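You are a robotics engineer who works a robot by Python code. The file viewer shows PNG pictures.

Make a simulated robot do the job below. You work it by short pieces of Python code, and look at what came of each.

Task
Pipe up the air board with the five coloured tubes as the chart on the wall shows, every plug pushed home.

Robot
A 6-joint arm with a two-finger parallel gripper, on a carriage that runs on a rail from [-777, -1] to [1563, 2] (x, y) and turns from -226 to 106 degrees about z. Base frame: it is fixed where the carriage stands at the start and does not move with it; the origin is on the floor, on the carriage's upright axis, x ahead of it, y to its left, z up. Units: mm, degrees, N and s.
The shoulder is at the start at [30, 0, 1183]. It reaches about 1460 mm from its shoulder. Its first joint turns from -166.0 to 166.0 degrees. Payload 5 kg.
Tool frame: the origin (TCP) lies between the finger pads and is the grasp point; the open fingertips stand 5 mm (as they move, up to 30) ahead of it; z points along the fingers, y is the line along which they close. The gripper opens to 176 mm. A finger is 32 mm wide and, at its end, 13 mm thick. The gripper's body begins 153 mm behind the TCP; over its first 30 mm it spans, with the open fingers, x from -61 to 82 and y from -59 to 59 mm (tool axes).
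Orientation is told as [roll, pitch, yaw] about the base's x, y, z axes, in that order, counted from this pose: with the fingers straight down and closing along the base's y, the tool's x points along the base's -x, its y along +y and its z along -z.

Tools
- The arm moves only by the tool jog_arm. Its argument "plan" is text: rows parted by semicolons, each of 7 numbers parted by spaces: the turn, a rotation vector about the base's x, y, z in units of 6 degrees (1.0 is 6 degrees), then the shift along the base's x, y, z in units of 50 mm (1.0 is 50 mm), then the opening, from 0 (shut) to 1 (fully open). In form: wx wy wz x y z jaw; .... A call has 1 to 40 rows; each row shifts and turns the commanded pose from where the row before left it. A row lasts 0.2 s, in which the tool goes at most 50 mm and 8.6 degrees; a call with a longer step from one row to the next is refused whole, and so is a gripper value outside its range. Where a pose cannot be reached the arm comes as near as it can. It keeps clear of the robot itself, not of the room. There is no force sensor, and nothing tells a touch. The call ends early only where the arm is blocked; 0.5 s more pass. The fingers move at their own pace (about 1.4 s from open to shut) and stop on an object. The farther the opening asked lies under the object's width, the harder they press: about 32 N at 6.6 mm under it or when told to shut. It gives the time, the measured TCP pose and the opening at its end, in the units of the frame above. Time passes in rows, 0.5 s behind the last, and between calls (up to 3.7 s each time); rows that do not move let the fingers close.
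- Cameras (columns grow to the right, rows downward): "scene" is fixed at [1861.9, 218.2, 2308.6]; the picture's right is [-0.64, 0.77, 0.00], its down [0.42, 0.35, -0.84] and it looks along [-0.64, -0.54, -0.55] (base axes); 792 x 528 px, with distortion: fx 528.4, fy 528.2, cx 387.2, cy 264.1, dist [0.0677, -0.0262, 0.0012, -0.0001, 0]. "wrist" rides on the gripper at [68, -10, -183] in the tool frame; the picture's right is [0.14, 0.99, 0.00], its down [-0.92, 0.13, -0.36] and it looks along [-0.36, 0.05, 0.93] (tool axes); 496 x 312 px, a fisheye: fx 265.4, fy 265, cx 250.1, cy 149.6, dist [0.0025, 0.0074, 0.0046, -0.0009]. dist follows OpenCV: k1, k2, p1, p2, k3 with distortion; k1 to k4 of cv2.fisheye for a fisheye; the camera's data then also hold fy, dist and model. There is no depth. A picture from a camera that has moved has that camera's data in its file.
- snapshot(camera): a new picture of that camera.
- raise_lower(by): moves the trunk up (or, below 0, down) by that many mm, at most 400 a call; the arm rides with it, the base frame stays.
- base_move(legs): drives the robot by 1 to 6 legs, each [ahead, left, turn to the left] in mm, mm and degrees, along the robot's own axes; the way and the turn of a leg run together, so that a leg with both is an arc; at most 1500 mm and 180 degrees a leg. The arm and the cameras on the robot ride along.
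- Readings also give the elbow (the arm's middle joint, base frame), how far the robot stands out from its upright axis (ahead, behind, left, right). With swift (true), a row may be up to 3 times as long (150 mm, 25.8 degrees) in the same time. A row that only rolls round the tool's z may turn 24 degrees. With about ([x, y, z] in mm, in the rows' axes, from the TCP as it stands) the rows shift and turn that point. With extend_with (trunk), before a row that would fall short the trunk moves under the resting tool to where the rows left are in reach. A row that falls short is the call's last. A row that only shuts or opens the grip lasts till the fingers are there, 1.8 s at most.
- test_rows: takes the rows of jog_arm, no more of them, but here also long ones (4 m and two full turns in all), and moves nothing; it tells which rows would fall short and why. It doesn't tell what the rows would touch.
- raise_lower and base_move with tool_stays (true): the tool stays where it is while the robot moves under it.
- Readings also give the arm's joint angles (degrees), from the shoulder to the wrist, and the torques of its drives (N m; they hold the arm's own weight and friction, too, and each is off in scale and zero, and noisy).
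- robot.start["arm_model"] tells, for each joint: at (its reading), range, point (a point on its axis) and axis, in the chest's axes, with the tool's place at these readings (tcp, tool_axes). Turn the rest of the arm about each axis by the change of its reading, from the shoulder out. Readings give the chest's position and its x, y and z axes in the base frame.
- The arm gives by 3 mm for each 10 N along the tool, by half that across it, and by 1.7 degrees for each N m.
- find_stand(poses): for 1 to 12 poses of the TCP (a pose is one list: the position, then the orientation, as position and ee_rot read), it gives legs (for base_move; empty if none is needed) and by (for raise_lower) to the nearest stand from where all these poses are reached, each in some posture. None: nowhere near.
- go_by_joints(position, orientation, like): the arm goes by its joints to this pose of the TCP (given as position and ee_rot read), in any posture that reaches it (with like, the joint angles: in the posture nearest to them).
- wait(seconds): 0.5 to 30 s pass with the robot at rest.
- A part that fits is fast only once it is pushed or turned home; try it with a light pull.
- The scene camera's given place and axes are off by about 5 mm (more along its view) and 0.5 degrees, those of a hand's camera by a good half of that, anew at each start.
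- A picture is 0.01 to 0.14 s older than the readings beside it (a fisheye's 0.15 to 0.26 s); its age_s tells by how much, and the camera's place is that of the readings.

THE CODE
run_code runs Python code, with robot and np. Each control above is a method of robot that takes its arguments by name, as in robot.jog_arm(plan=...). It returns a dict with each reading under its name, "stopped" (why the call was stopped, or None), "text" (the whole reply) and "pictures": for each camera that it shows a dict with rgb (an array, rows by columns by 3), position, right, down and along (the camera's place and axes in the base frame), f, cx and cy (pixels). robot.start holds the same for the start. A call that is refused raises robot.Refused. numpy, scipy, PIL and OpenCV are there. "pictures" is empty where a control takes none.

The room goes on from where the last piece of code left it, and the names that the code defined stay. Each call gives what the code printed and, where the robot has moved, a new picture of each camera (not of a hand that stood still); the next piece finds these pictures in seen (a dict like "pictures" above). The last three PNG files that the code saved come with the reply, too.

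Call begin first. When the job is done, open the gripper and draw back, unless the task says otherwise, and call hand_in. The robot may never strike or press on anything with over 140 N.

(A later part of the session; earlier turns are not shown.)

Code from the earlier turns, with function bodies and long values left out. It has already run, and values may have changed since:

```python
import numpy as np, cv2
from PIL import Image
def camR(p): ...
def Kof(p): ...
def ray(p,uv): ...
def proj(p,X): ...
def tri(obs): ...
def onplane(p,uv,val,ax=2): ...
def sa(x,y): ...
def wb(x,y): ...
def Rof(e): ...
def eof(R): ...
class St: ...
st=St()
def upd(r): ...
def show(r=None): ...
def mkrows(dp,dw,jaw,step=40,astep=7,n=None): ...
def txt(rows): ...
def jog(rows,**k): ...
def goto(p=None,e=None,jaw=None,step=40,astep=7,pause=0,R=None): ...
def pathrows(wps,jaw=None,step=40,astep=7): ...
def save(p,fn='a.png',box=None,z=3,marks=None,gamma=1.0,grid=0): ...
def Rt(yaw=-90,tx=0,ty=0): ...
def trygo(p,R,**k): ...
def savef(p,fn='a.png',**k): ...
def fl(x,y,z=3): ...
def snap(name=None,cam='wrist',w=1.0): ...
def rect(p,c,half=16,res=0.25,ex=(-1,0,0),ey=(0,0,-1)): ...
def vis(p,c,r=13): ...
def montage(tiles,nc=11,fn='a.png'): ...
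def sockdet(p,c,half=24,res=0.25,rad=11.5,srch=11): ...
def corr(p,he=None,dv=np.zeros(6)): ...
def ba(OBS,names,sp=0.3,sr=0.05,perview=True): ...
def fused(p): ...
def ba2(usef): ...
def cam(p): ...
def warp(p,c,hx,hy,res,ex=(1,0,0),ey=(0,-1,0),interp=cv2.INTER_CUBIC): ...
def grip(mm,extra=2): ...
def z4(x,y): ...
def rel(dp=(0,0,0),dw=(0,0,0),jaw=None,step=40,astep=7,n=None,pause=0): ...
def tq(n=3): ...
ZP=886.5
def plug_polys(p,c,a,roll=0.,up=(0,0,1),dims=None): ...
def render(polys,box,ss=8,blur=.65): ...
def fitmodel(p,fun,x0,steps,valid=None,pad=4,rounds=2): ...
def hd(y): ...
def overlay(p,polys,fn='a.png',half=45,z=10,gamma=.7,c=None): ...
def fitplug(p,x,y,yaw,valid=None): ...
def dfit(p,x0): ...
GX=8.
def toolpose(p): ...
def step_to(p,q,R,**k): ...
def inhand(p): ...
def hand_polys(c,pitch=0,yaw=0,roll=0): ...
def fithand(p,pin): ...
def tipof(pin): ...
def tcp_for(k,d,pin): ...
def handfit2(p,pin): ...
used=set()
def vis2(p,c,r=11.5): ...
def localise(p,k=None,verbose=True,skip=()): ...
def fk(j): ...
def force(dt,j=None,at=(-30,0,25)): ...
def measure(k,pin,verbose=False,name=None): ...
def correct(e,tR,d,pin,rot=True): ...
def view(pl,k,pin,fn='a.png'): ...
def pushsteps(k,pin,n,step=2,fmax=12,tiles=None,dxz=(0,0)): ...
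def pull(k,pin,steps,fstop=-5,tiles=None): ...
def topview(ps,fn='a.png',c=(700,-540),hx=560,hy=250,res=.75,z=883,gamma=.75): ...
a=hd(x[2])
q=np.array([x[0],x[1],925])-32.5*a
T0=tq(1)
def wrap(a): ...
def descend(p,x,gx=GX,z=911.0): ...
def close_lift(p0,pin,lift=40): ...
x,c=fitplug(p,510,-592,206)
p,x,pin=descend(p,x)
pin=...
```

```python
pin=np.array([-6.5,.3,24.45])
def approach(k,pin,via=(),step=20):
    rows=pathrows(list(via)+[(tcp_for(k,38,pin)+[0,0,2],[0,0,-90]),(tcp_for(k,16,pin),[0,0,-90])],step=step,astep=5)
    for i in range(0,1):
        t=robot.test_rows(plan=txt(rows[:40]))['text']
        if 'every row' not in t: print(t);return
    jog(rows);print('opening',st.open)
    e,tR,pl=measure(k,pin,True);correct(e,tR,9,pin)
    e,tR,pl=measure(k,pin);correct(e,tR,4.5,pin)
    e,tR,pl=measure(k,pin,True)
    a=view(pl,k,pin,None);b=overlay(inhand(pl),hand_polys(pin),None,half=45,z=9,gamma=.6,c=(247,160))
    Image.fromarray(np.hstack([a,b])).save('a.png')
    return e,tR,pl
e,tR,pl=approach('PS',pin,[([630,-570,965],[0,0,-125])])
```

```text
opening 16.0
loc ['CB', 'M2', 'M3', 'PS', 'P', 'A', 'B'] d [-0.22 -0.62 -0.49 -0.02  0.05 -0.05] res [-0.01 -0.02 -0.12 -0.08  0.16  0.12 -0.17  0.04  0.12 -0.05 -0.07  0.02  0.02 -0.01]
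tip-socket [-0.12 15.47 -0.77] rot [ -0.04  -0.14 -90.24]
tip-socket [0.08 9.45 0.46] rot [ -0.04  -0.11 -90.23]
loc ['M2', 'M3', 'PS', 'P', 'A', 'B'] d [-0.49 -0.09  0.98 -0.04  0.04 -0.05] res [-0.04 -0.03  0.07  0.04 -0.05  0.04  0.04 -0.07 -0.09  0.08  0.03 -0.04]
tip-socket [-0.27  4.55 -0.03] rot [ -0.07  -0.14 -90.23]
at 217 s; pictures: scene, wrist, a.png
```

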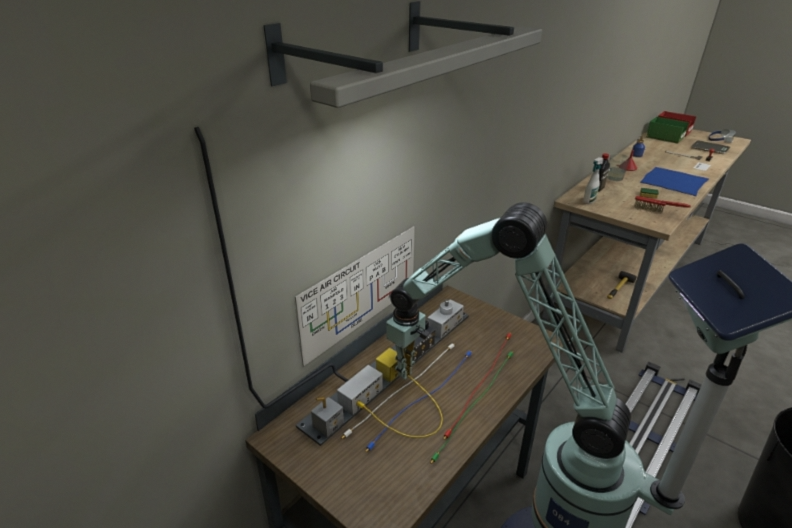

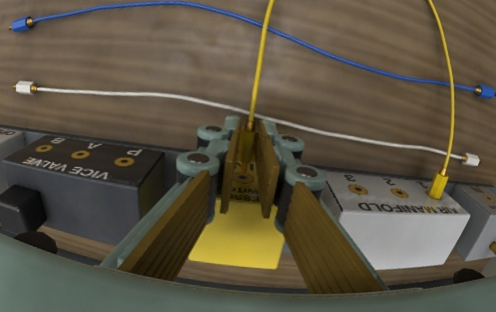

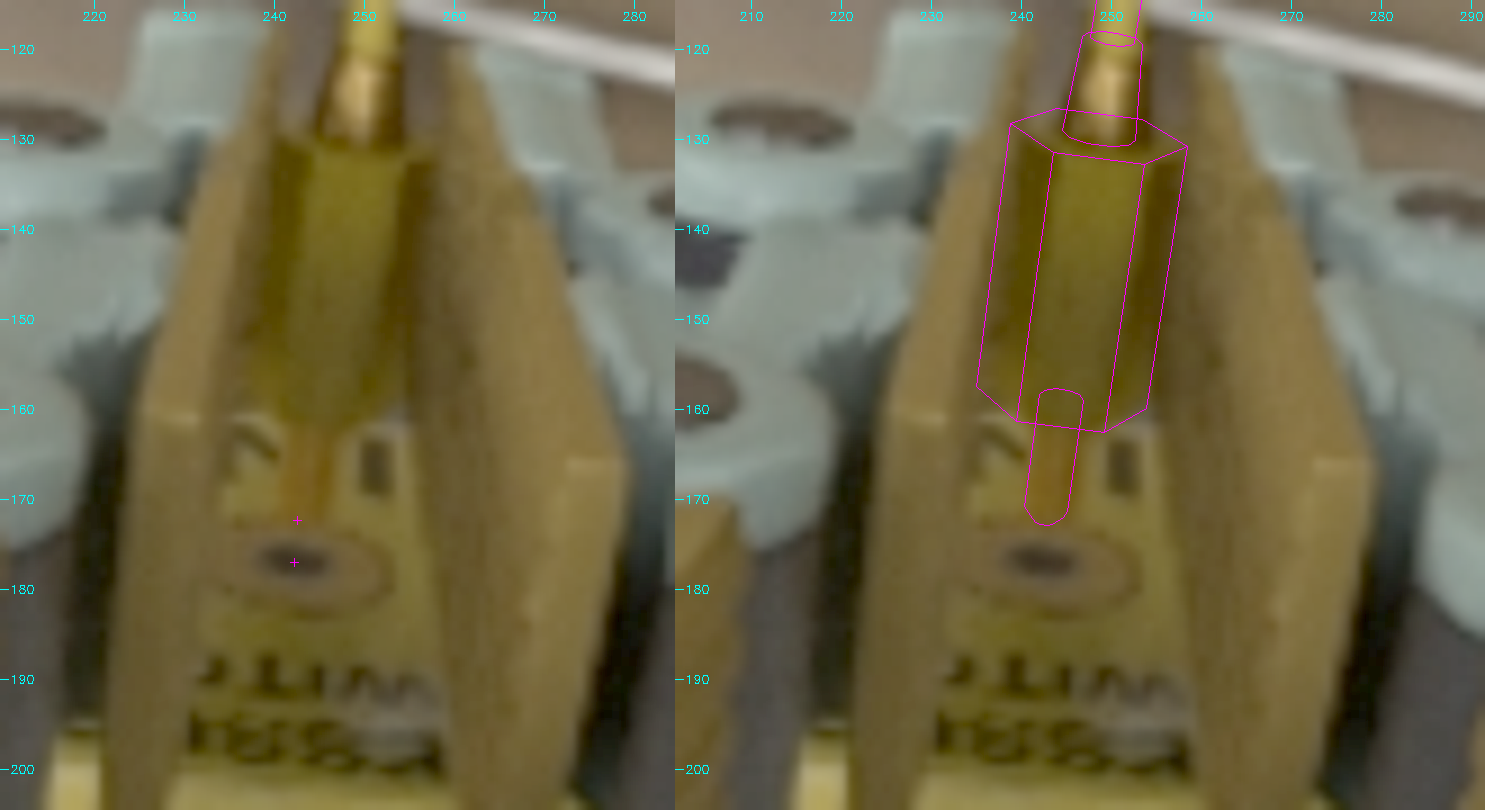

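```python
def insert(k,pin,e0):
    st.T0=tq(4).mean(0);st.pushed=0;tiles=[];ok=False
    for i in range(18):
        e,F=pushsteps(k,pin,1,tiles=tiles,fmax=99,dxz=(-e0[0]*.7,-e0[2]*.7) if i==0 else (0,0))
        f=np.linalg.norm(F)
        if e[1]>-5 and f>7.5: print('EARLY FORCE');break
        if F[1]>20.5 or f>27:
            ok=e[1]<-12.2;break
    if ok:
        back=F[1]/3.1;e,F=pull(k,pin,[back/2,back/2,1.5,1,1,1],fstop=-4.5,tiles=tiles)
    tiles=tiles[-14:];montage(tiles,7)
    return ok,e,F
ok,e,F=insert('PS',pin,e);print(ok)
```

```text
cmd 2 tip [ 0.27  2.33 -0.15] F [ 0.37 -0.15 -0.33] rot [ -0.09  -0.14 -90.26] open 16.0
cmd 4 tip [ 0.07  0.19 -0.06] F [ 0.2  -0.02 -0.29] rot [ -0.06  -0.17 -90.24] open 16.0
cmd 6 tip [-0.07 -1.21 -0.03] F [-0.04 -0.17 -0.6 ] rot [ -0.04  -0.05 -90.24] open 16.0
cmd 8 tip [-0.22 -2.86 -0.51] F [-0.07  0.91 -0.53] rot [ -0.06  -0.   -90.25] open 16.0
cmd 10 tip [-0.3  -4.3  -0.61] F [-0.97  3.85  0.57] rot [ -0.1    0.08 -90.3 ] open 16.0
cmd 12 tip [-0.22 -6.7  -0.58] F [0.65 3.74 0.92] rot [ -0.07   0.14 -90.23] open 16.0
cmd 14 tip [-0.31 -7.56 -0.62] F [0.82 6.02 1.75] rot [ -0.05   0.28 -90.2 ] open 16.0
cmd 16 tip [-0.22 -8.83 -0.61] F [-1.29 10.81  3.64] rot [ -0.19   0.33 -90.33] open 16.0
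cmd 18 tip [-0.19 -9.42 -0.65] F [-1.96 12.27  4.29] rot [ -0.19   0.46 -90.34] open 16.0
cmd 20 tip [ -0.26 -12.68  -0.68] F [-0.98  9.46  1.2 ] rot [ -0.17   0.47 -90.31] open 16.0
cmd 22 tip [ -0.22 -13.29  -0.64] F [-1.55 11.95  2.28] rot [ -0.21   0.61 -90.3 ] open 16.0
cmd 24 tip [ -0.19 -13.31  -0.69] F [-2.78 18.81  6.72] rot [ -0.27   0.69 -90.32] open 16.0
cmd 26 tip [ -0.26 -13.34  -0.77] F [-2.89 22.78  7.37] rot [ -0.23   0.87 -90.29] open 16.0
cmd 22.32542494823595 tip [ -0.25 -13.37  -0.67] F [-1.65 13.25  4.67]
cmd 18.650849896471897 tip [ -0.2  -13.39  -0.6 ] F [-3.75  1.74 -2.26]
cmd 17.150849896471897 tip [ -0.21 -13.41  -0.58] F [-2.55 -1.96 -4.69]
cmd 16.150849896471897 tip [ -0.22 -13.38  -0.61] F [-2.79 -6.7  -4.36]
True
at 244 s; pictures: scene, wrist, a.png
```

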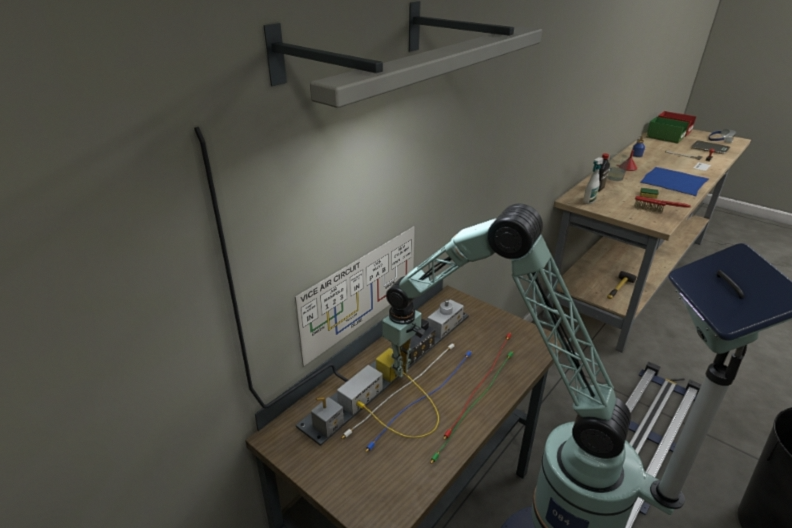

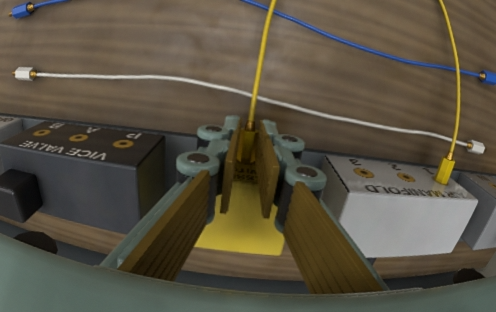

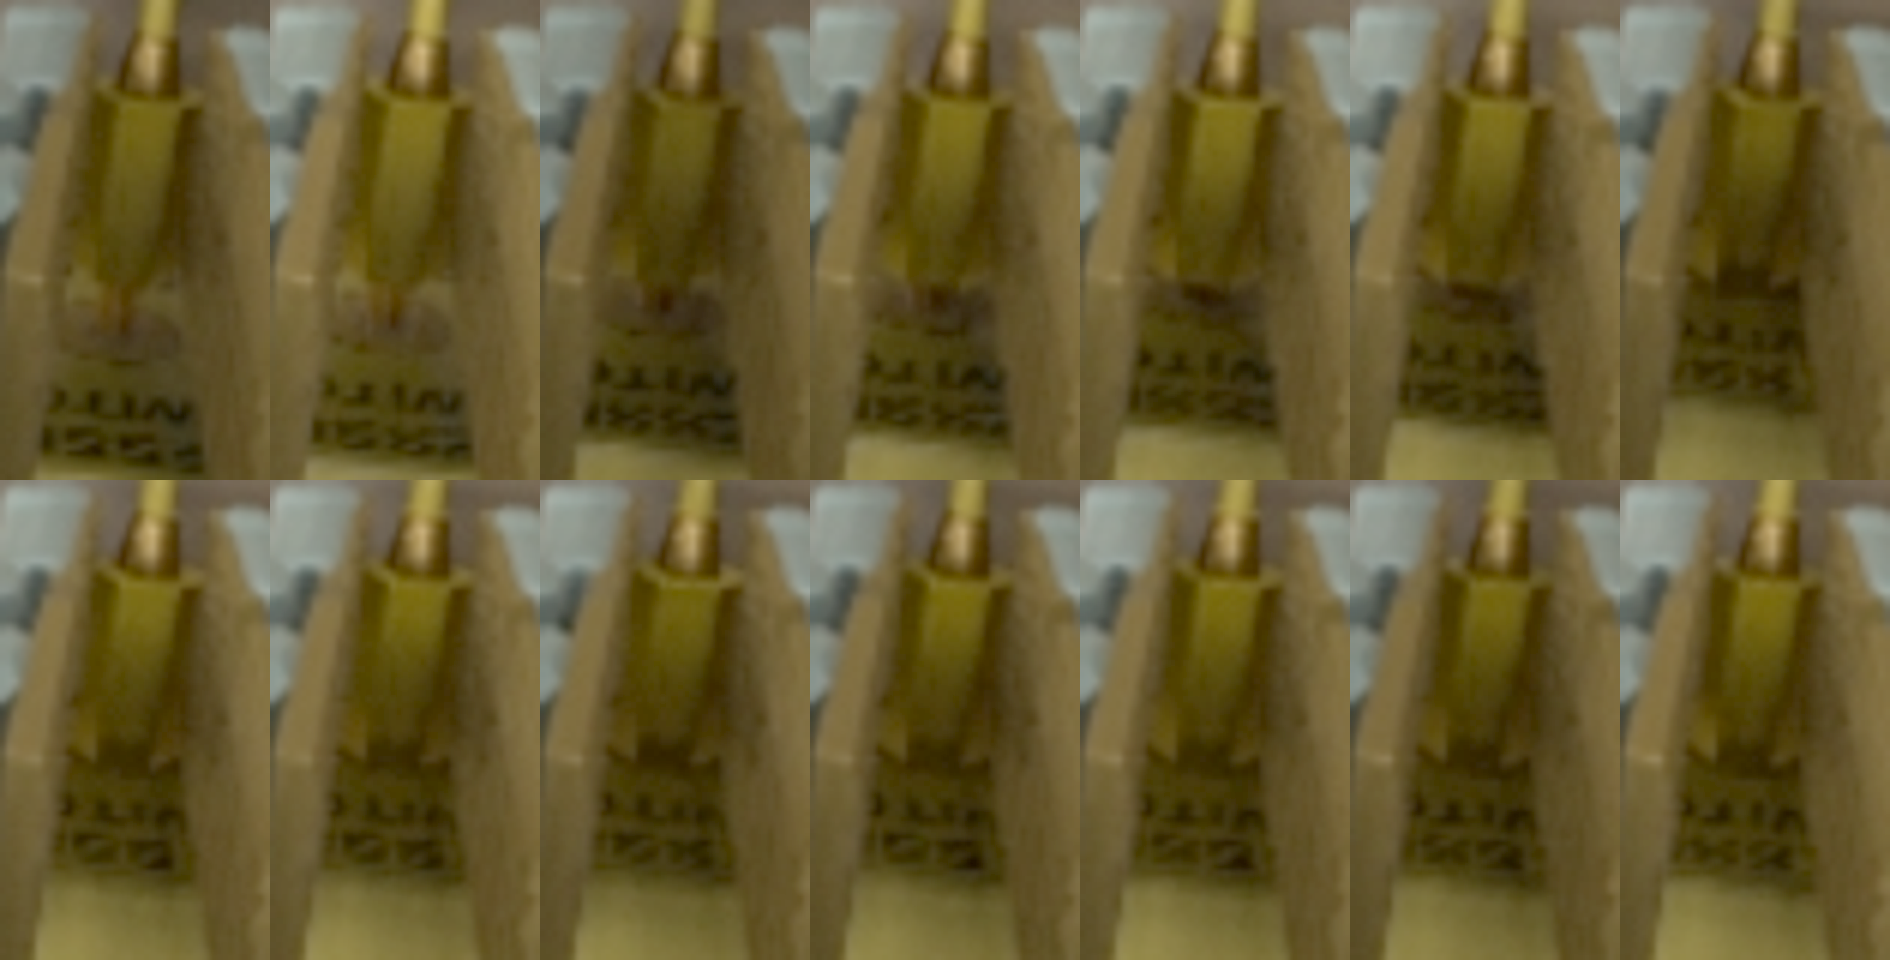

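```python
def release(k,F,op=34):
    d=-F[1]/3.1;rel([0,-d-4,0],step=2);rel([0,3.7,0],step=2);print('F',force(tq(2).mean(0)-st.T0))
    grip(op);used.add(k);p=snap(k+'done');rel([0,3,0]);rel([0,5,70],step=15)
    save(p,'b.png',box=(190,105,305,215),z=5,gamma=.6)
release('PS',F)
def overview(xs=(900,480),y=-560,z=1170):
    ps=[]
    for x_ in xs:
        trygo([x_,y,z],Rt(-90),jaw=1.0);ps.append(cam(snap()))
    topview(ps[::-1]);return ps
ps=overview()
```

```text
F [-1.97  3.65 -0.05]
at 257 s; pictures: scene, wrist, b.png, a.png
```

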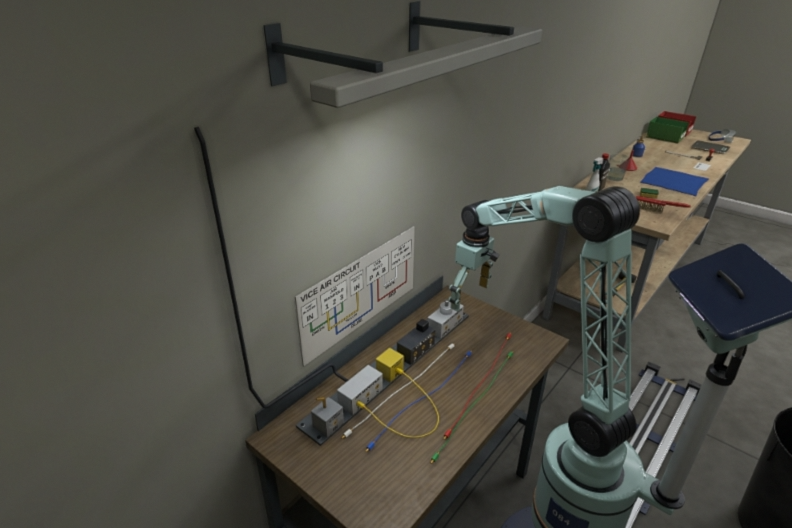

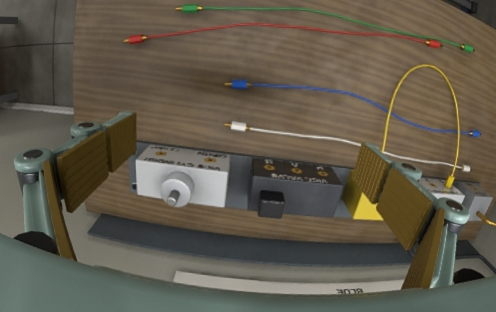

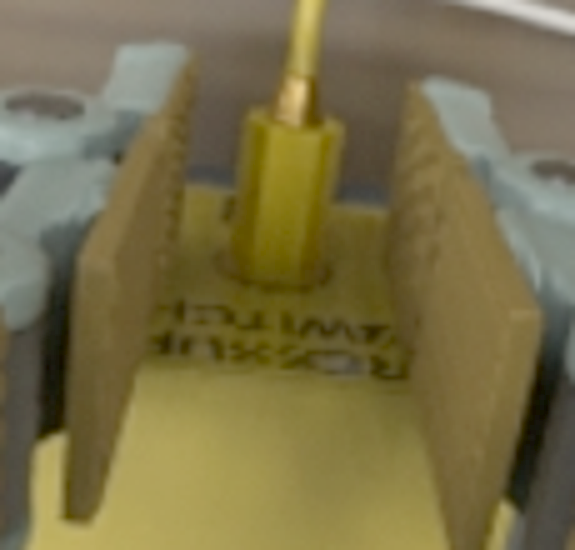

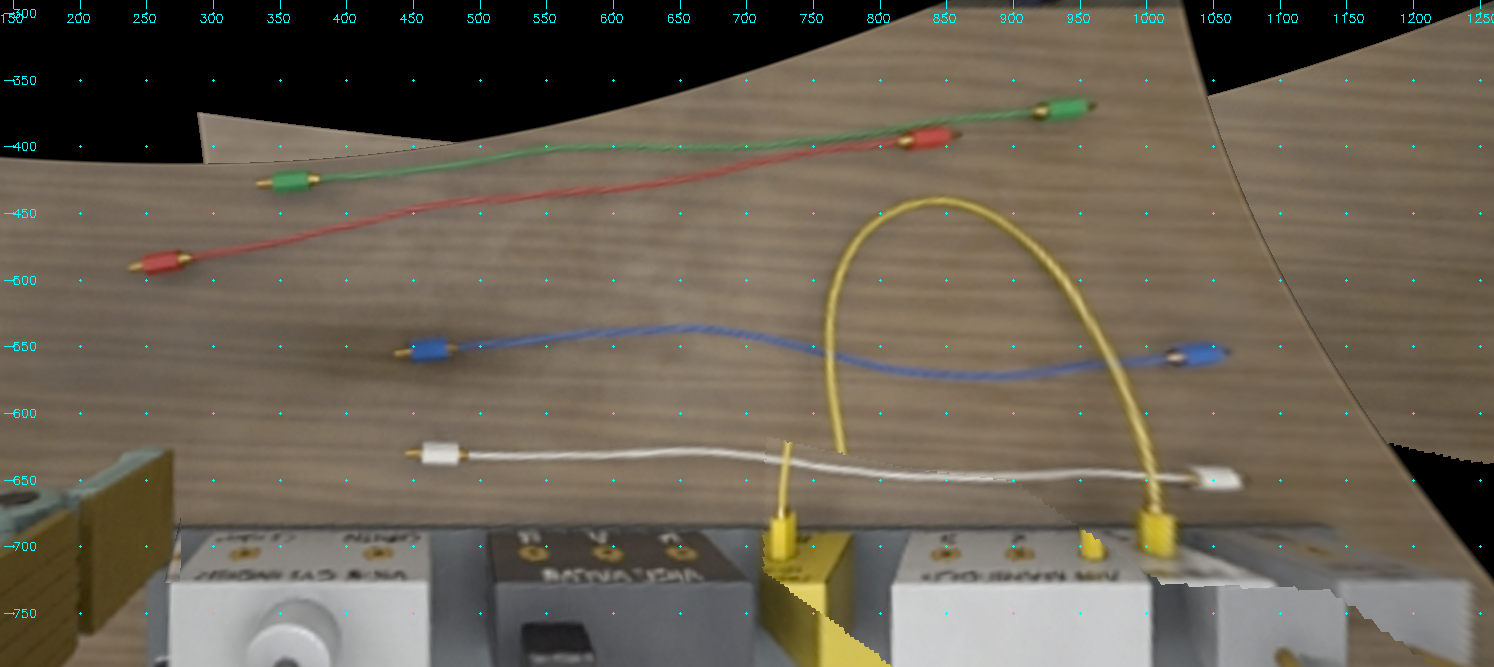

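```python
def hover(x0,y0,yaw,op=36,z=955,zt=1010):
    a=hd(yaw);q=np.array([x0,y0,z])-(GX+8)*a
    rows=pathrows([([q[0],q[1],max(zt,z)],[0,0,wrap(yaw)]),(q,[0,0,wrap(yaw)])],jaw=op/176,step=35)
    t=robot.test_rows(plan=txt(rows[:40]))['text']
    if 'every row' not in t: print(t);return
    jog(rows);p=cam(snap());x,c=fitplug(p,x0,y0,yaw);print('hover fit',x,c,st.last['joint angles'])
    overlay(p,plug_polys(p,[x[0],x[1],ZP],hd(x[2])),'c.png',half=60,z=5);return p,x
p,x=hover(462,-552,183)
p,x,pin=descend(p,x)
if abs(pin[1]-.5)<2.5 and 23.5<pin[2] and abs(pin[0]+GX)<2.5:
    grip(0,3);print(st.open);rel([0,0,4]);rel([-170,0,0],step=10);rel([0,0,-3.5],step=2);grip(36);rel([0,0,100],step=20)
    trygo([800,-540,1080],Rt(-90),jaw=1.0);p=cam(snap());topview([p])
```

```text
hover fit [ 462.37 -553.78  185.46] 11.211588065022692 [105.2, 20.1, 0.0, 125.1, -0.3, 34.8, 72.0]
fit [ 461.67 -553.52  185.56] 11.678876632570418 [ 468.57 -552.44  924.64] [   0.19    0.29 -174.46]
fit [ 461.55 -554.16  185.36] 11.976103335608908 [ 471.26 -553.18  910.91] [  -0.15    0.04 -174.42] in tool [-9.78  0.09 24.4 ] F [ 0.18 -0.03 -0.42]
15.9
at 279 s; pictures: scene, wrist, c.png, a.png
```

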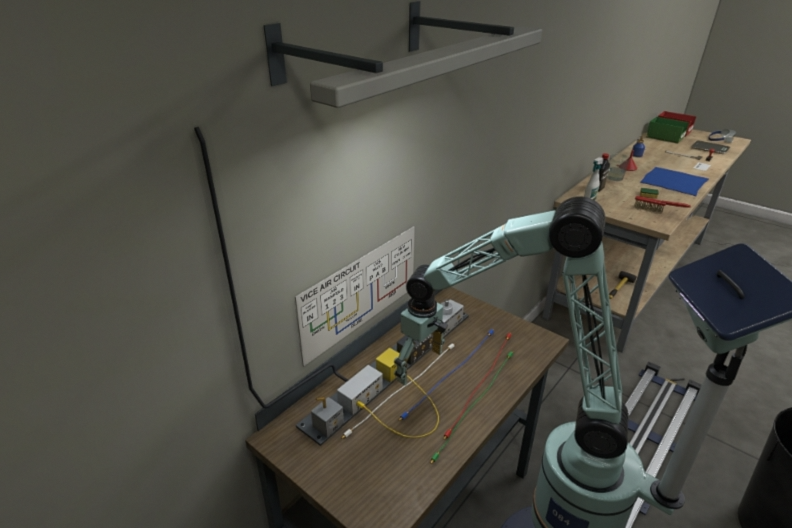

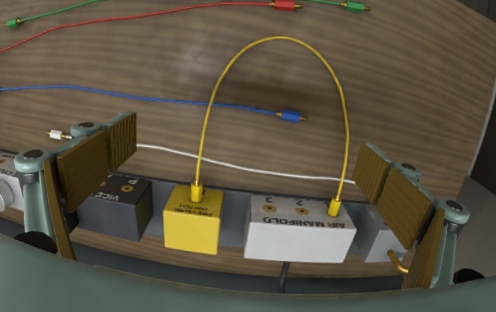

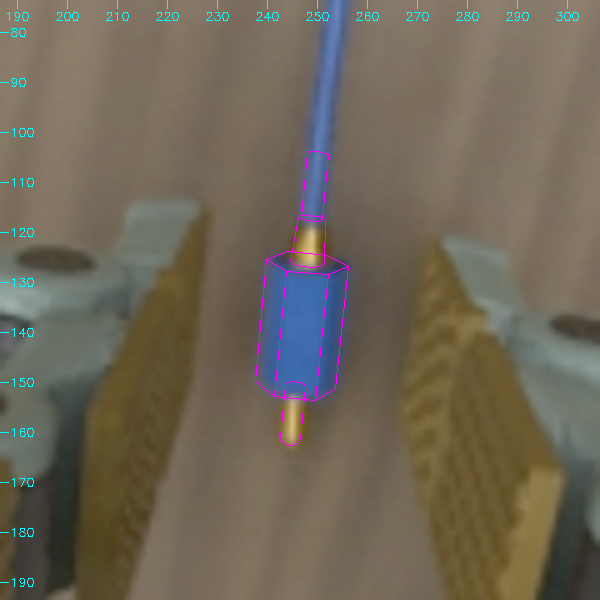

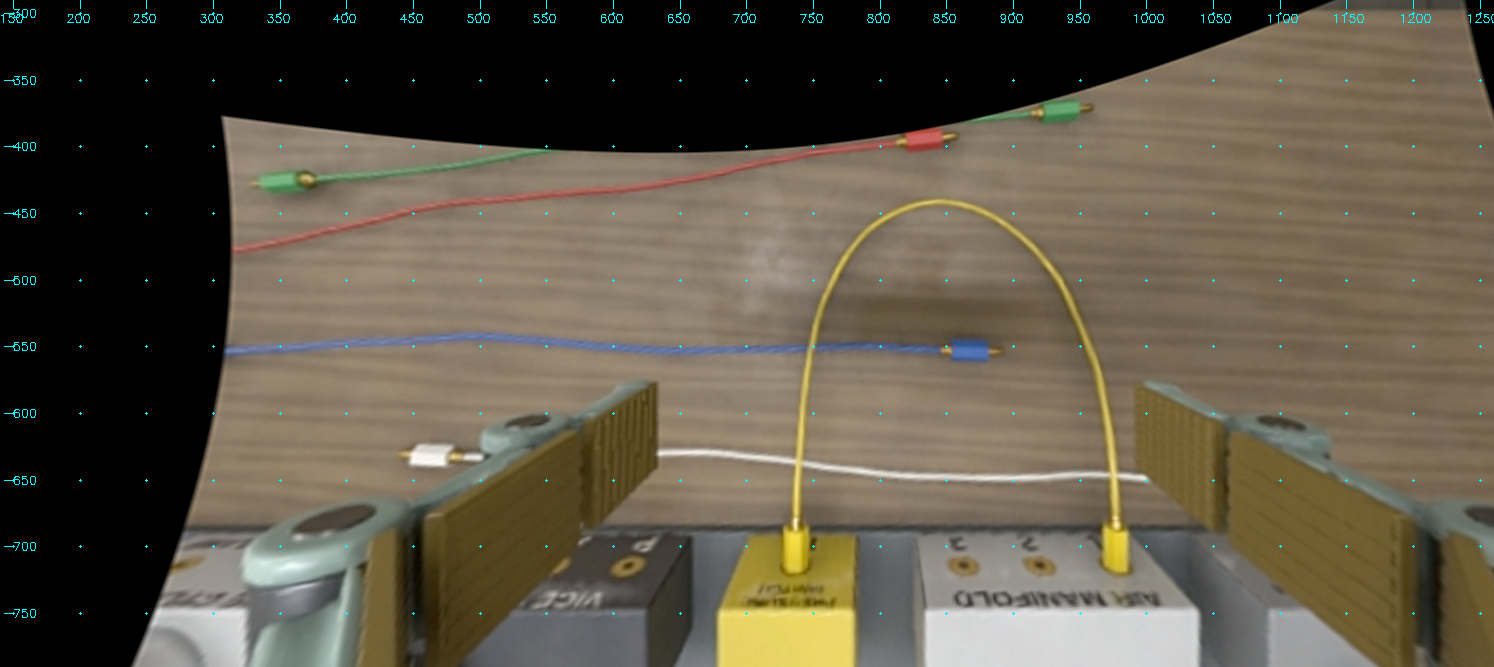

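```python
p,x=hover(866,-553,0)
p,x,pin=descend(p,x)
if abs(pin[1]-.5)<2.5 and 23.5<pin[2] and abs(pin[0]+GX)<2.5:
    pin=close_lift(p,pin);Image.open('a.png').save('b.png')
    e,tR,pl=approach('M2',pin,[([885,-580,957],[0,0,-60])],step=12)
```

```text
hover fit [ 866.   -552.07   -1.67] 9.554831553658097 [68.4, 21.8, 0.0, 121.9, -0.3, 36.3, -68.2]
fit [ 866.15 -551.26   -1.54] 9.926205679958594 [ 858.92 -550.13  921.9 ] [-0.19 -0.21 -1.58]
fit [ 865.83 -551.48   -1.61] 10.305868906138583 [ 857.45 -550.94  912.03] [ 0.19  0.17 -1.6 ] in tool [-8.47 -0.39 25.51] F [ 0.26 -0.16 -0.31]
opening 16.1
closed (array([-8.48,  0.9 , 25.51]), np.float64(0.48641956161356237), np.float64(11.704213860673539))
lifted [-8.31  0.74 25.51] 0.04433998621950249 12.0590422911553 opening 16.1
opening 16.1
loc ['CB', 'M2', 'P'] d [-0.16 -0.69  0.07 -0.06 -0.07  0.05] res [ 0.03 -0.04 -0.08  0.1   0.04 -0.01]
tip-socket [-0.48 16.85 -0.71] rot [  0.27  -0.37 -89.95]
tip-socket [-0.16  8.95  0.1 ] rot [  0.22  -0.34 -89.92]
loc ['CB', 'M2'] d [-0.35  0.1  -0.06  0.01  0.03 -0.02] res [ 0.    0.   -0.02 -0.01]
tip-socket [ 0.49  4.56 -0.01] rot [  0.25  -0.3  -89.9 ]
at 301 s; pictures: scene, wrist, c.png, b.png, a.png
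```

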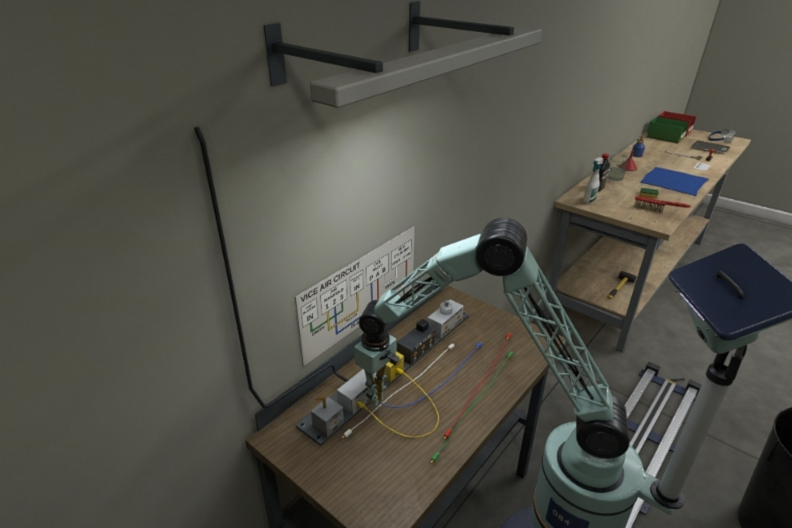

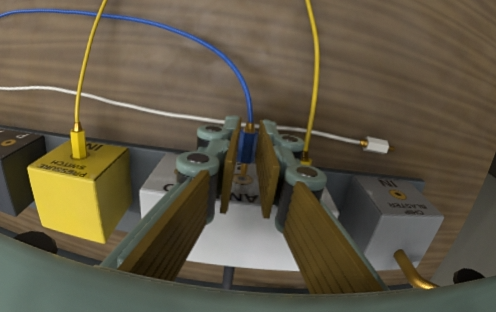

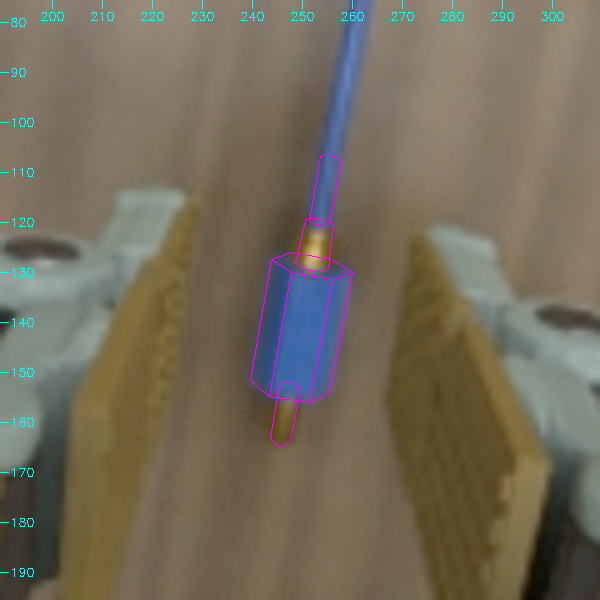

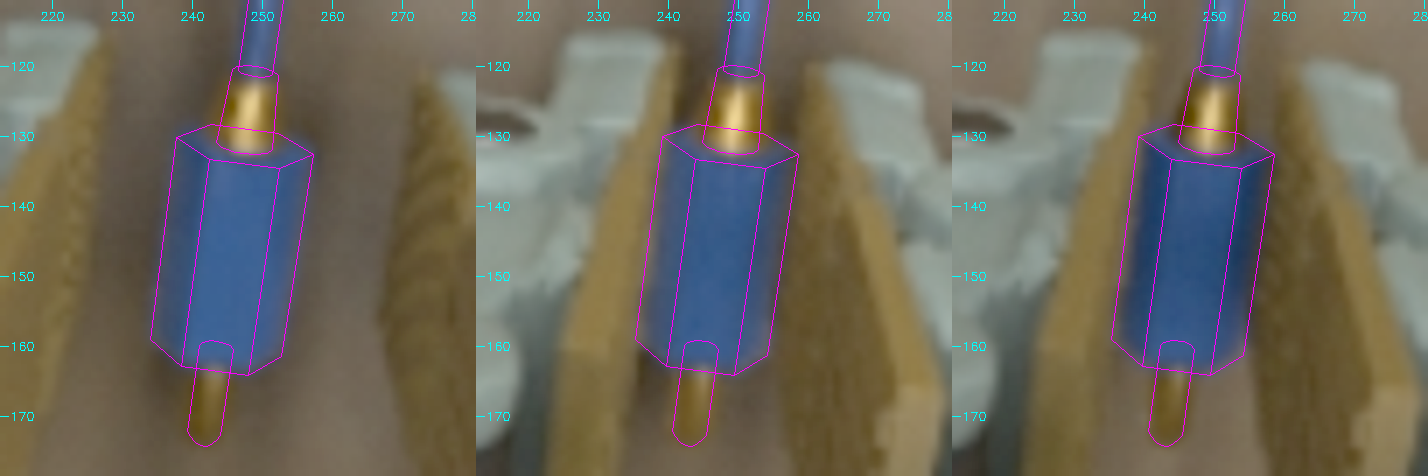

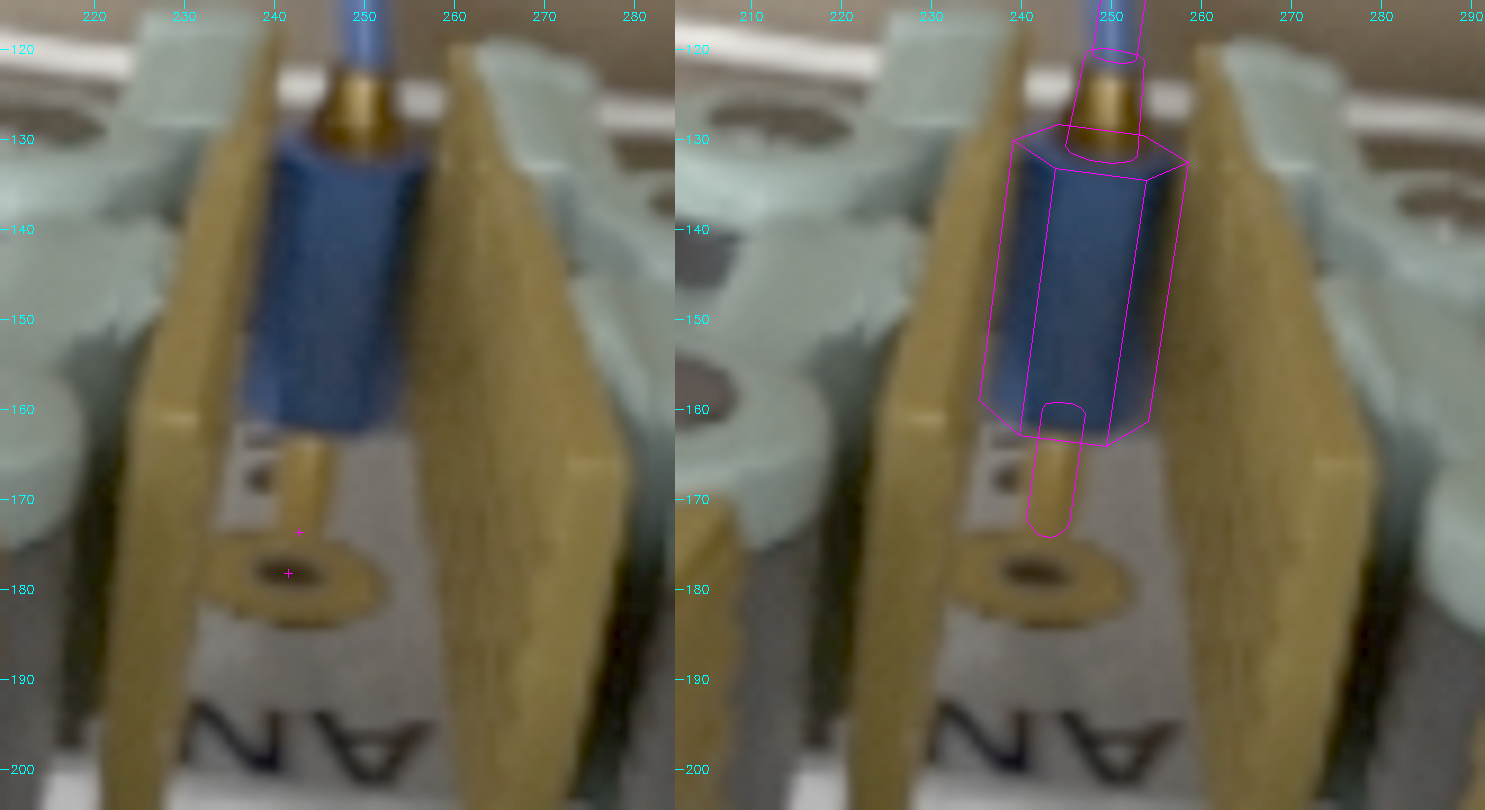

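```python
ok,e,F=insert('M2',pin,e);print(ok)
if ok and F[1]<-4 and e[1]<-12.2:
    release('M2',F,op=30);Image.open('a.png').save('c.png');ps=overview(xs=(560,))
```

```text
cmd 2 tip [ 0.69  3.23 -0.36] F [ 0.13  0.08 -0.29] rot [  0.18  -0.3  -90.03] open 16.1
cmd 4 tip [-0.05  0.94  0.65] F [ 0.16  0.22 -0.07] rot [  0.23  -0.26 -89.99] open 16.1
cmd 6 tip [-0.33 -1.52  1.47] F [-0.95  0.82  0.62] rot [ -0.02  -0.19 -89.97] open 16.1
cmd 8 tip [ 0.01 -3.02  0.78] F [-1.84  2.6   2.51] rot [ -0.1   -0.22 -90.13] open 16.1
cmd 10 tip [ 0.83 -4.7  -0.46] F [-0.24  4.3   2.49] rot [  0.04  -0.17 -90.04] open 16.1
cmd 12 tip [ 0.2  -5.79  0.37] F [-1.13  2.81 -0.11] rot [ -0.06  -0.04 -90.09] open 16.1
cmd 14 tip [ 0.19 -7.17  0.34] F [-1.6   5.65  2.34] rot [ -0.04   0.05 -90.15] open 16.1
cmd 16 tip [ 0.31 -8.81  0.26] F [-1.34 10.28  3.3 ] rot [ -0.08   0.24 -90.05] open 16.1
cmd 18 tip [ 0.13 -9.22  0.27] F [-0.11 11.95  4.07] rot [  0.03   0.3  -89.98] open 16.1
cmd 20 tip [  0.57 -13.51  -0.01] F [-1.12 10.27  2.8 ] rot [ -0.07   0.31 -90.05] open 16.1
cmd 22 tip [  0.03 -13.23   0.26] F [-1.96 16.34  6.32] rot [ -0.04   0.44 -90.1 ] open 16.1
cmd 24 tip [  0.28 -13.53   0.01] F [-2.22 20.57  7.46] rot [ -0.12   0.71 -90.05] open 16.1
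cmd 20.68249878872738 tip [  0.17 -13.42   0.12] F [-2.07 12.41  3.43]
cmd 17.36499757745476 tip [  0.16 -13.65   0.19] F [-0.15  0.   -1.33]
cmd 15.864997577454758 tip [  0.03 -13.22   0.18] F [-0.2  -3.54  0.33]
cmd 14.864997577454758 tip [ -0.12 -13.28   0.46] F [-0.22 -8.79 -4.11]
True
F [2.08 2.15 0.68]
at 336 s; pictures: scene, wrist, b.png, c.png, a.png
```

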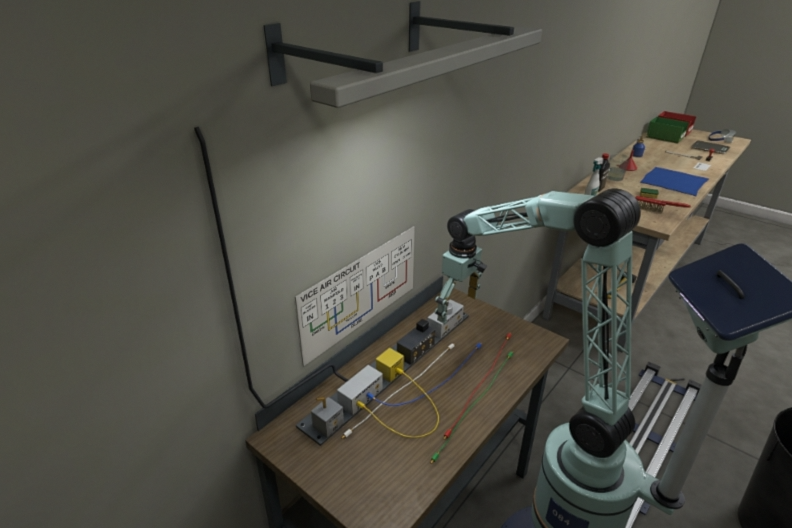

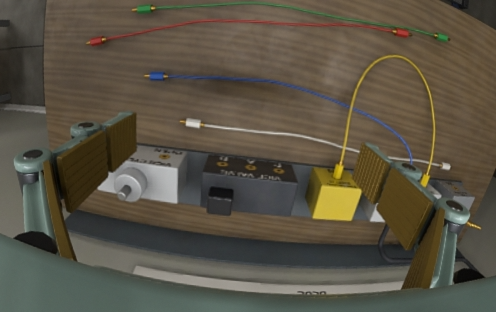

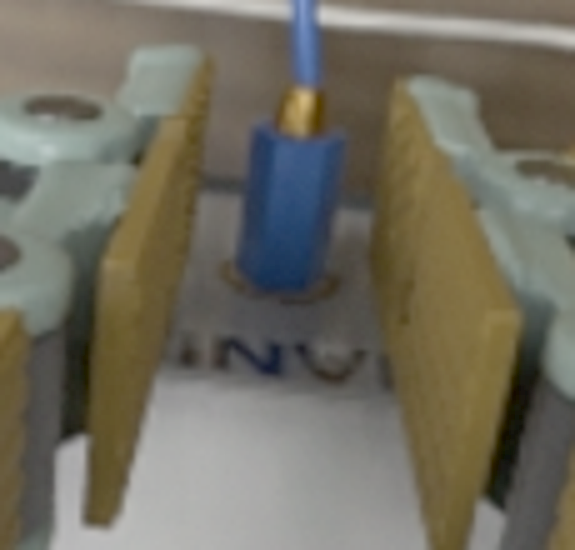

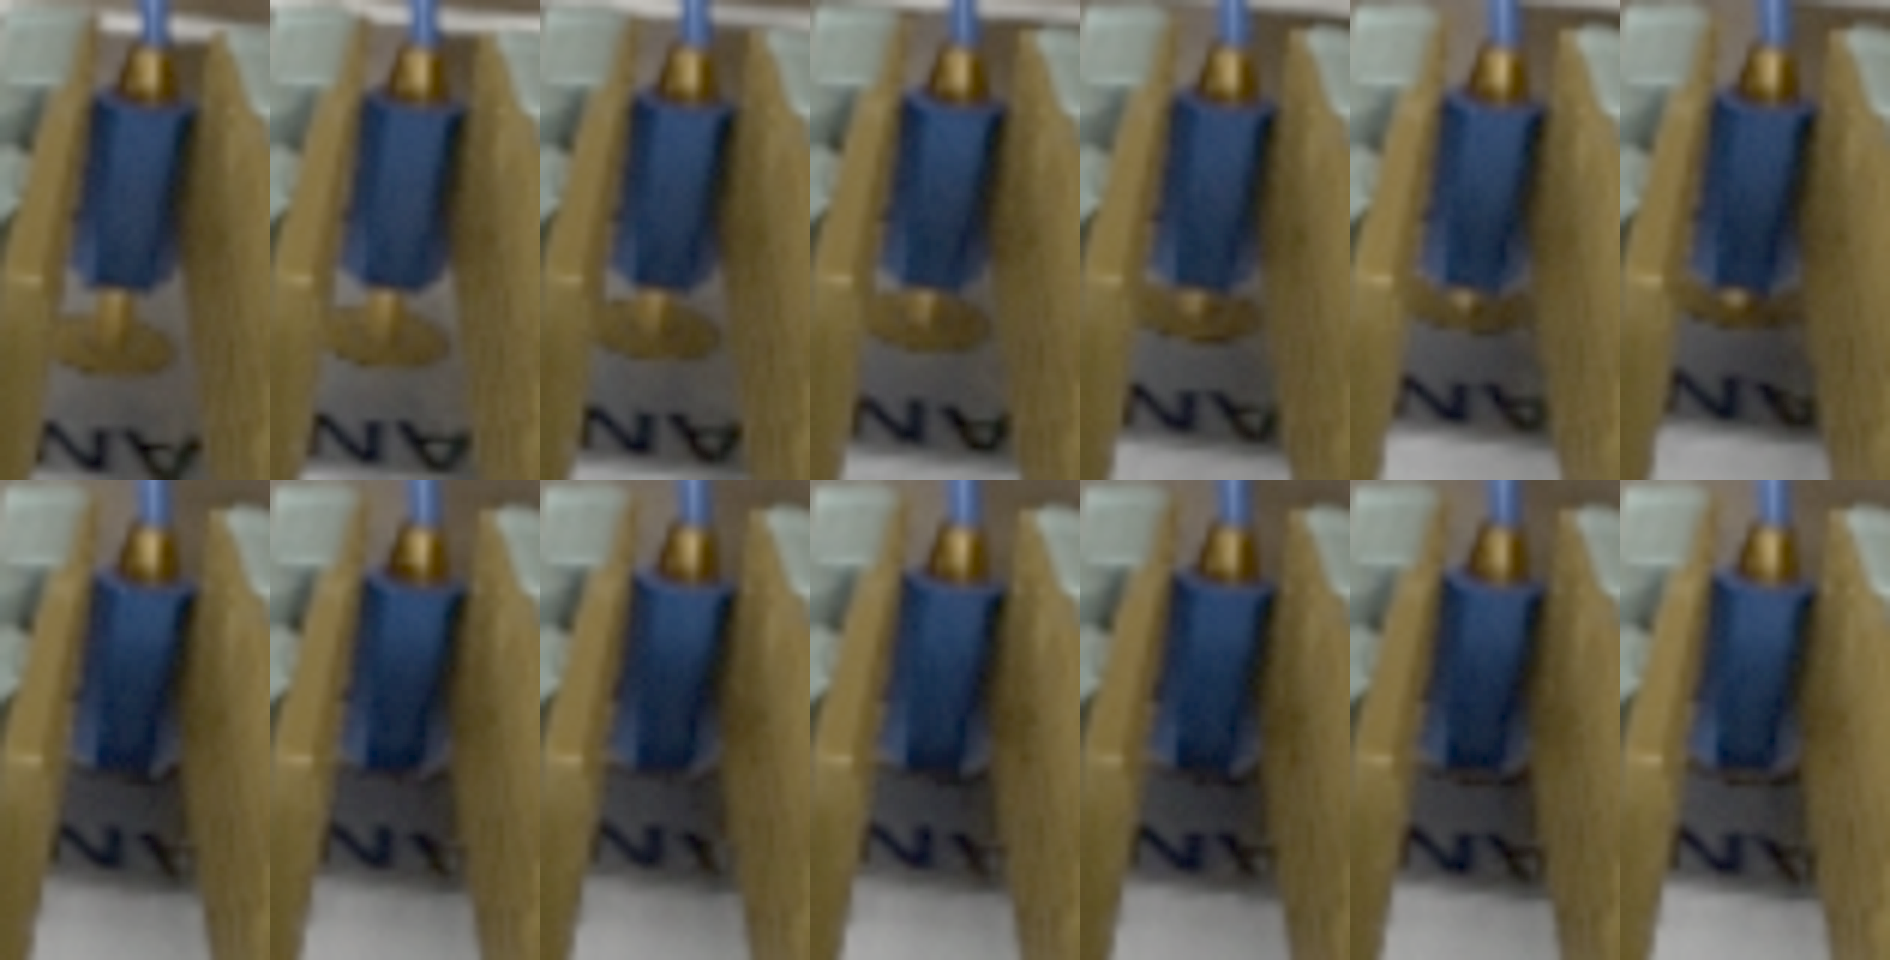

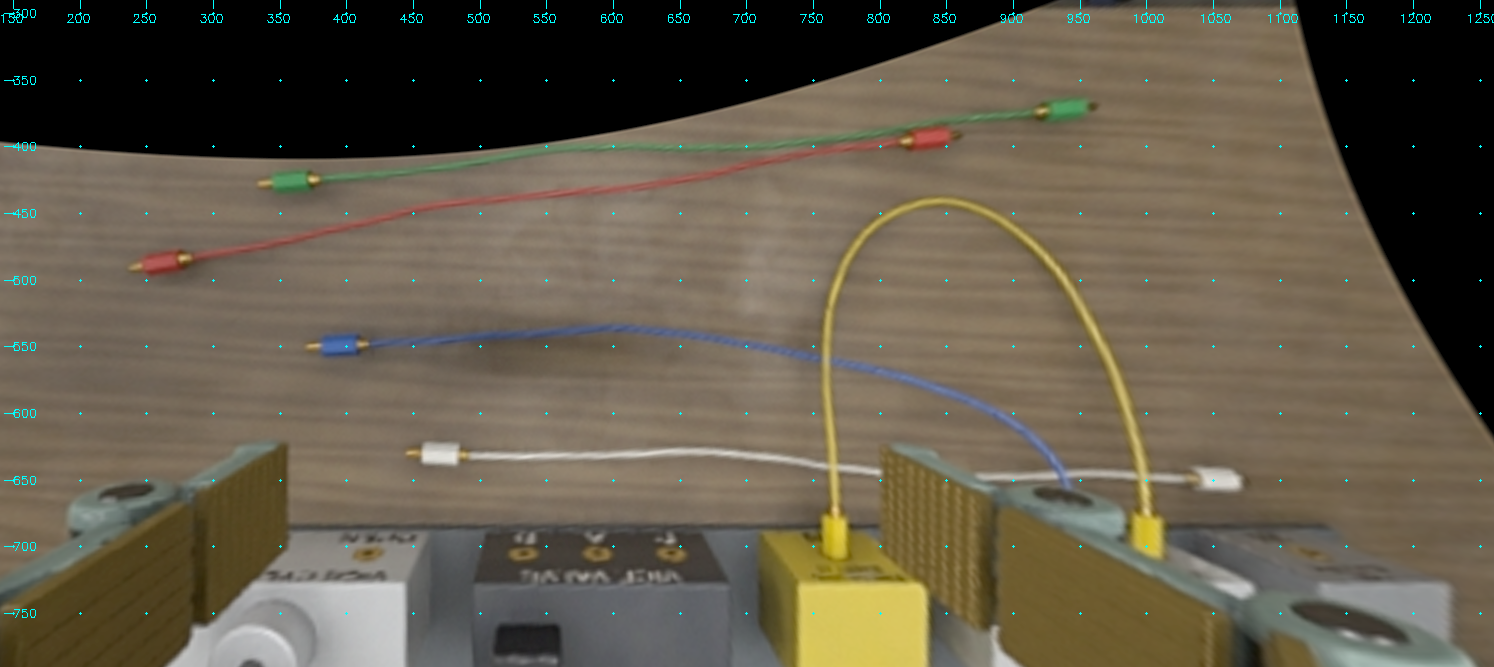

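```python
p,x=hover(394,-550,183)
p,x,pin=descend(p,x)
if abs(pin[1]-.5)<2.5 and 23.5<pin[2] and abs(pin[0]+GX)<2.5:
    pin=close_lift(p,pin);Image.open('a.png').save('b.png')
    e,tR,pl=approach('P',pin,[([490,-560,955],[0,0,-125]),([590,-590,957],[0,0,-95])],step=15)
```

```text
hover fit [ 395.67 -549.43  182.95] 10.656148688091452 [111.7, 21.5, 0.0, 122.4, 0.1, 36.2, 65.4]
fit [ 395.39 -549.7   182.58] 11.063387524288666 [ 401.73 -547.8   923.56] [  -0.13    0.04 -177.18]
fit [ 395.66 -548.76  182.42] 12.473045925295718 [ 403.34 -549.02  910.06] [   0.06   -0.3  -177.1 ] in tool [-7.53 -0.67 23.6 ] F [ 0.29 -0.16  1.15]
opening 15.7
closed (array([-7.77,  0.17, 23.6 ]), np.float64(-0.47473609033402486), np.float64(12.788957306440793))
lifted [-7.64  0.22 23.6 ] -0.7532355496669836 14.954130752777214 opening 15.7
opening 15.7
loc ['M3', 'P', 'B', 'OP'] d [-0.18  0.21 -0.79  0.05  0.05 -0.04] res [-0.02  0.02 -0.01 -0.01  0.04 -0.07 -0.03  0.05]
tip-socket [ 0.46 16.64 -1.03] rot [ -0.11   0.12 -90.27]
tip-socket [0.61 8.75 0.35] rot [ -0.12   0.13 -90.3 ]
loc ['M3', 'P', 'B', 'OP'] d [-0.89  0.59  0.1   0.04  0.02 -0.01] res [ 0.02 -0.   -0.04  0.01 -0.02 -0.02  0.01  0.  ]
tip-socket [-0.86  4.36  0.02] rot [ -0.1    0.1  -90.27]
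at 359 s; pictures: scene, wrist, c.png, b.png, a.png
```

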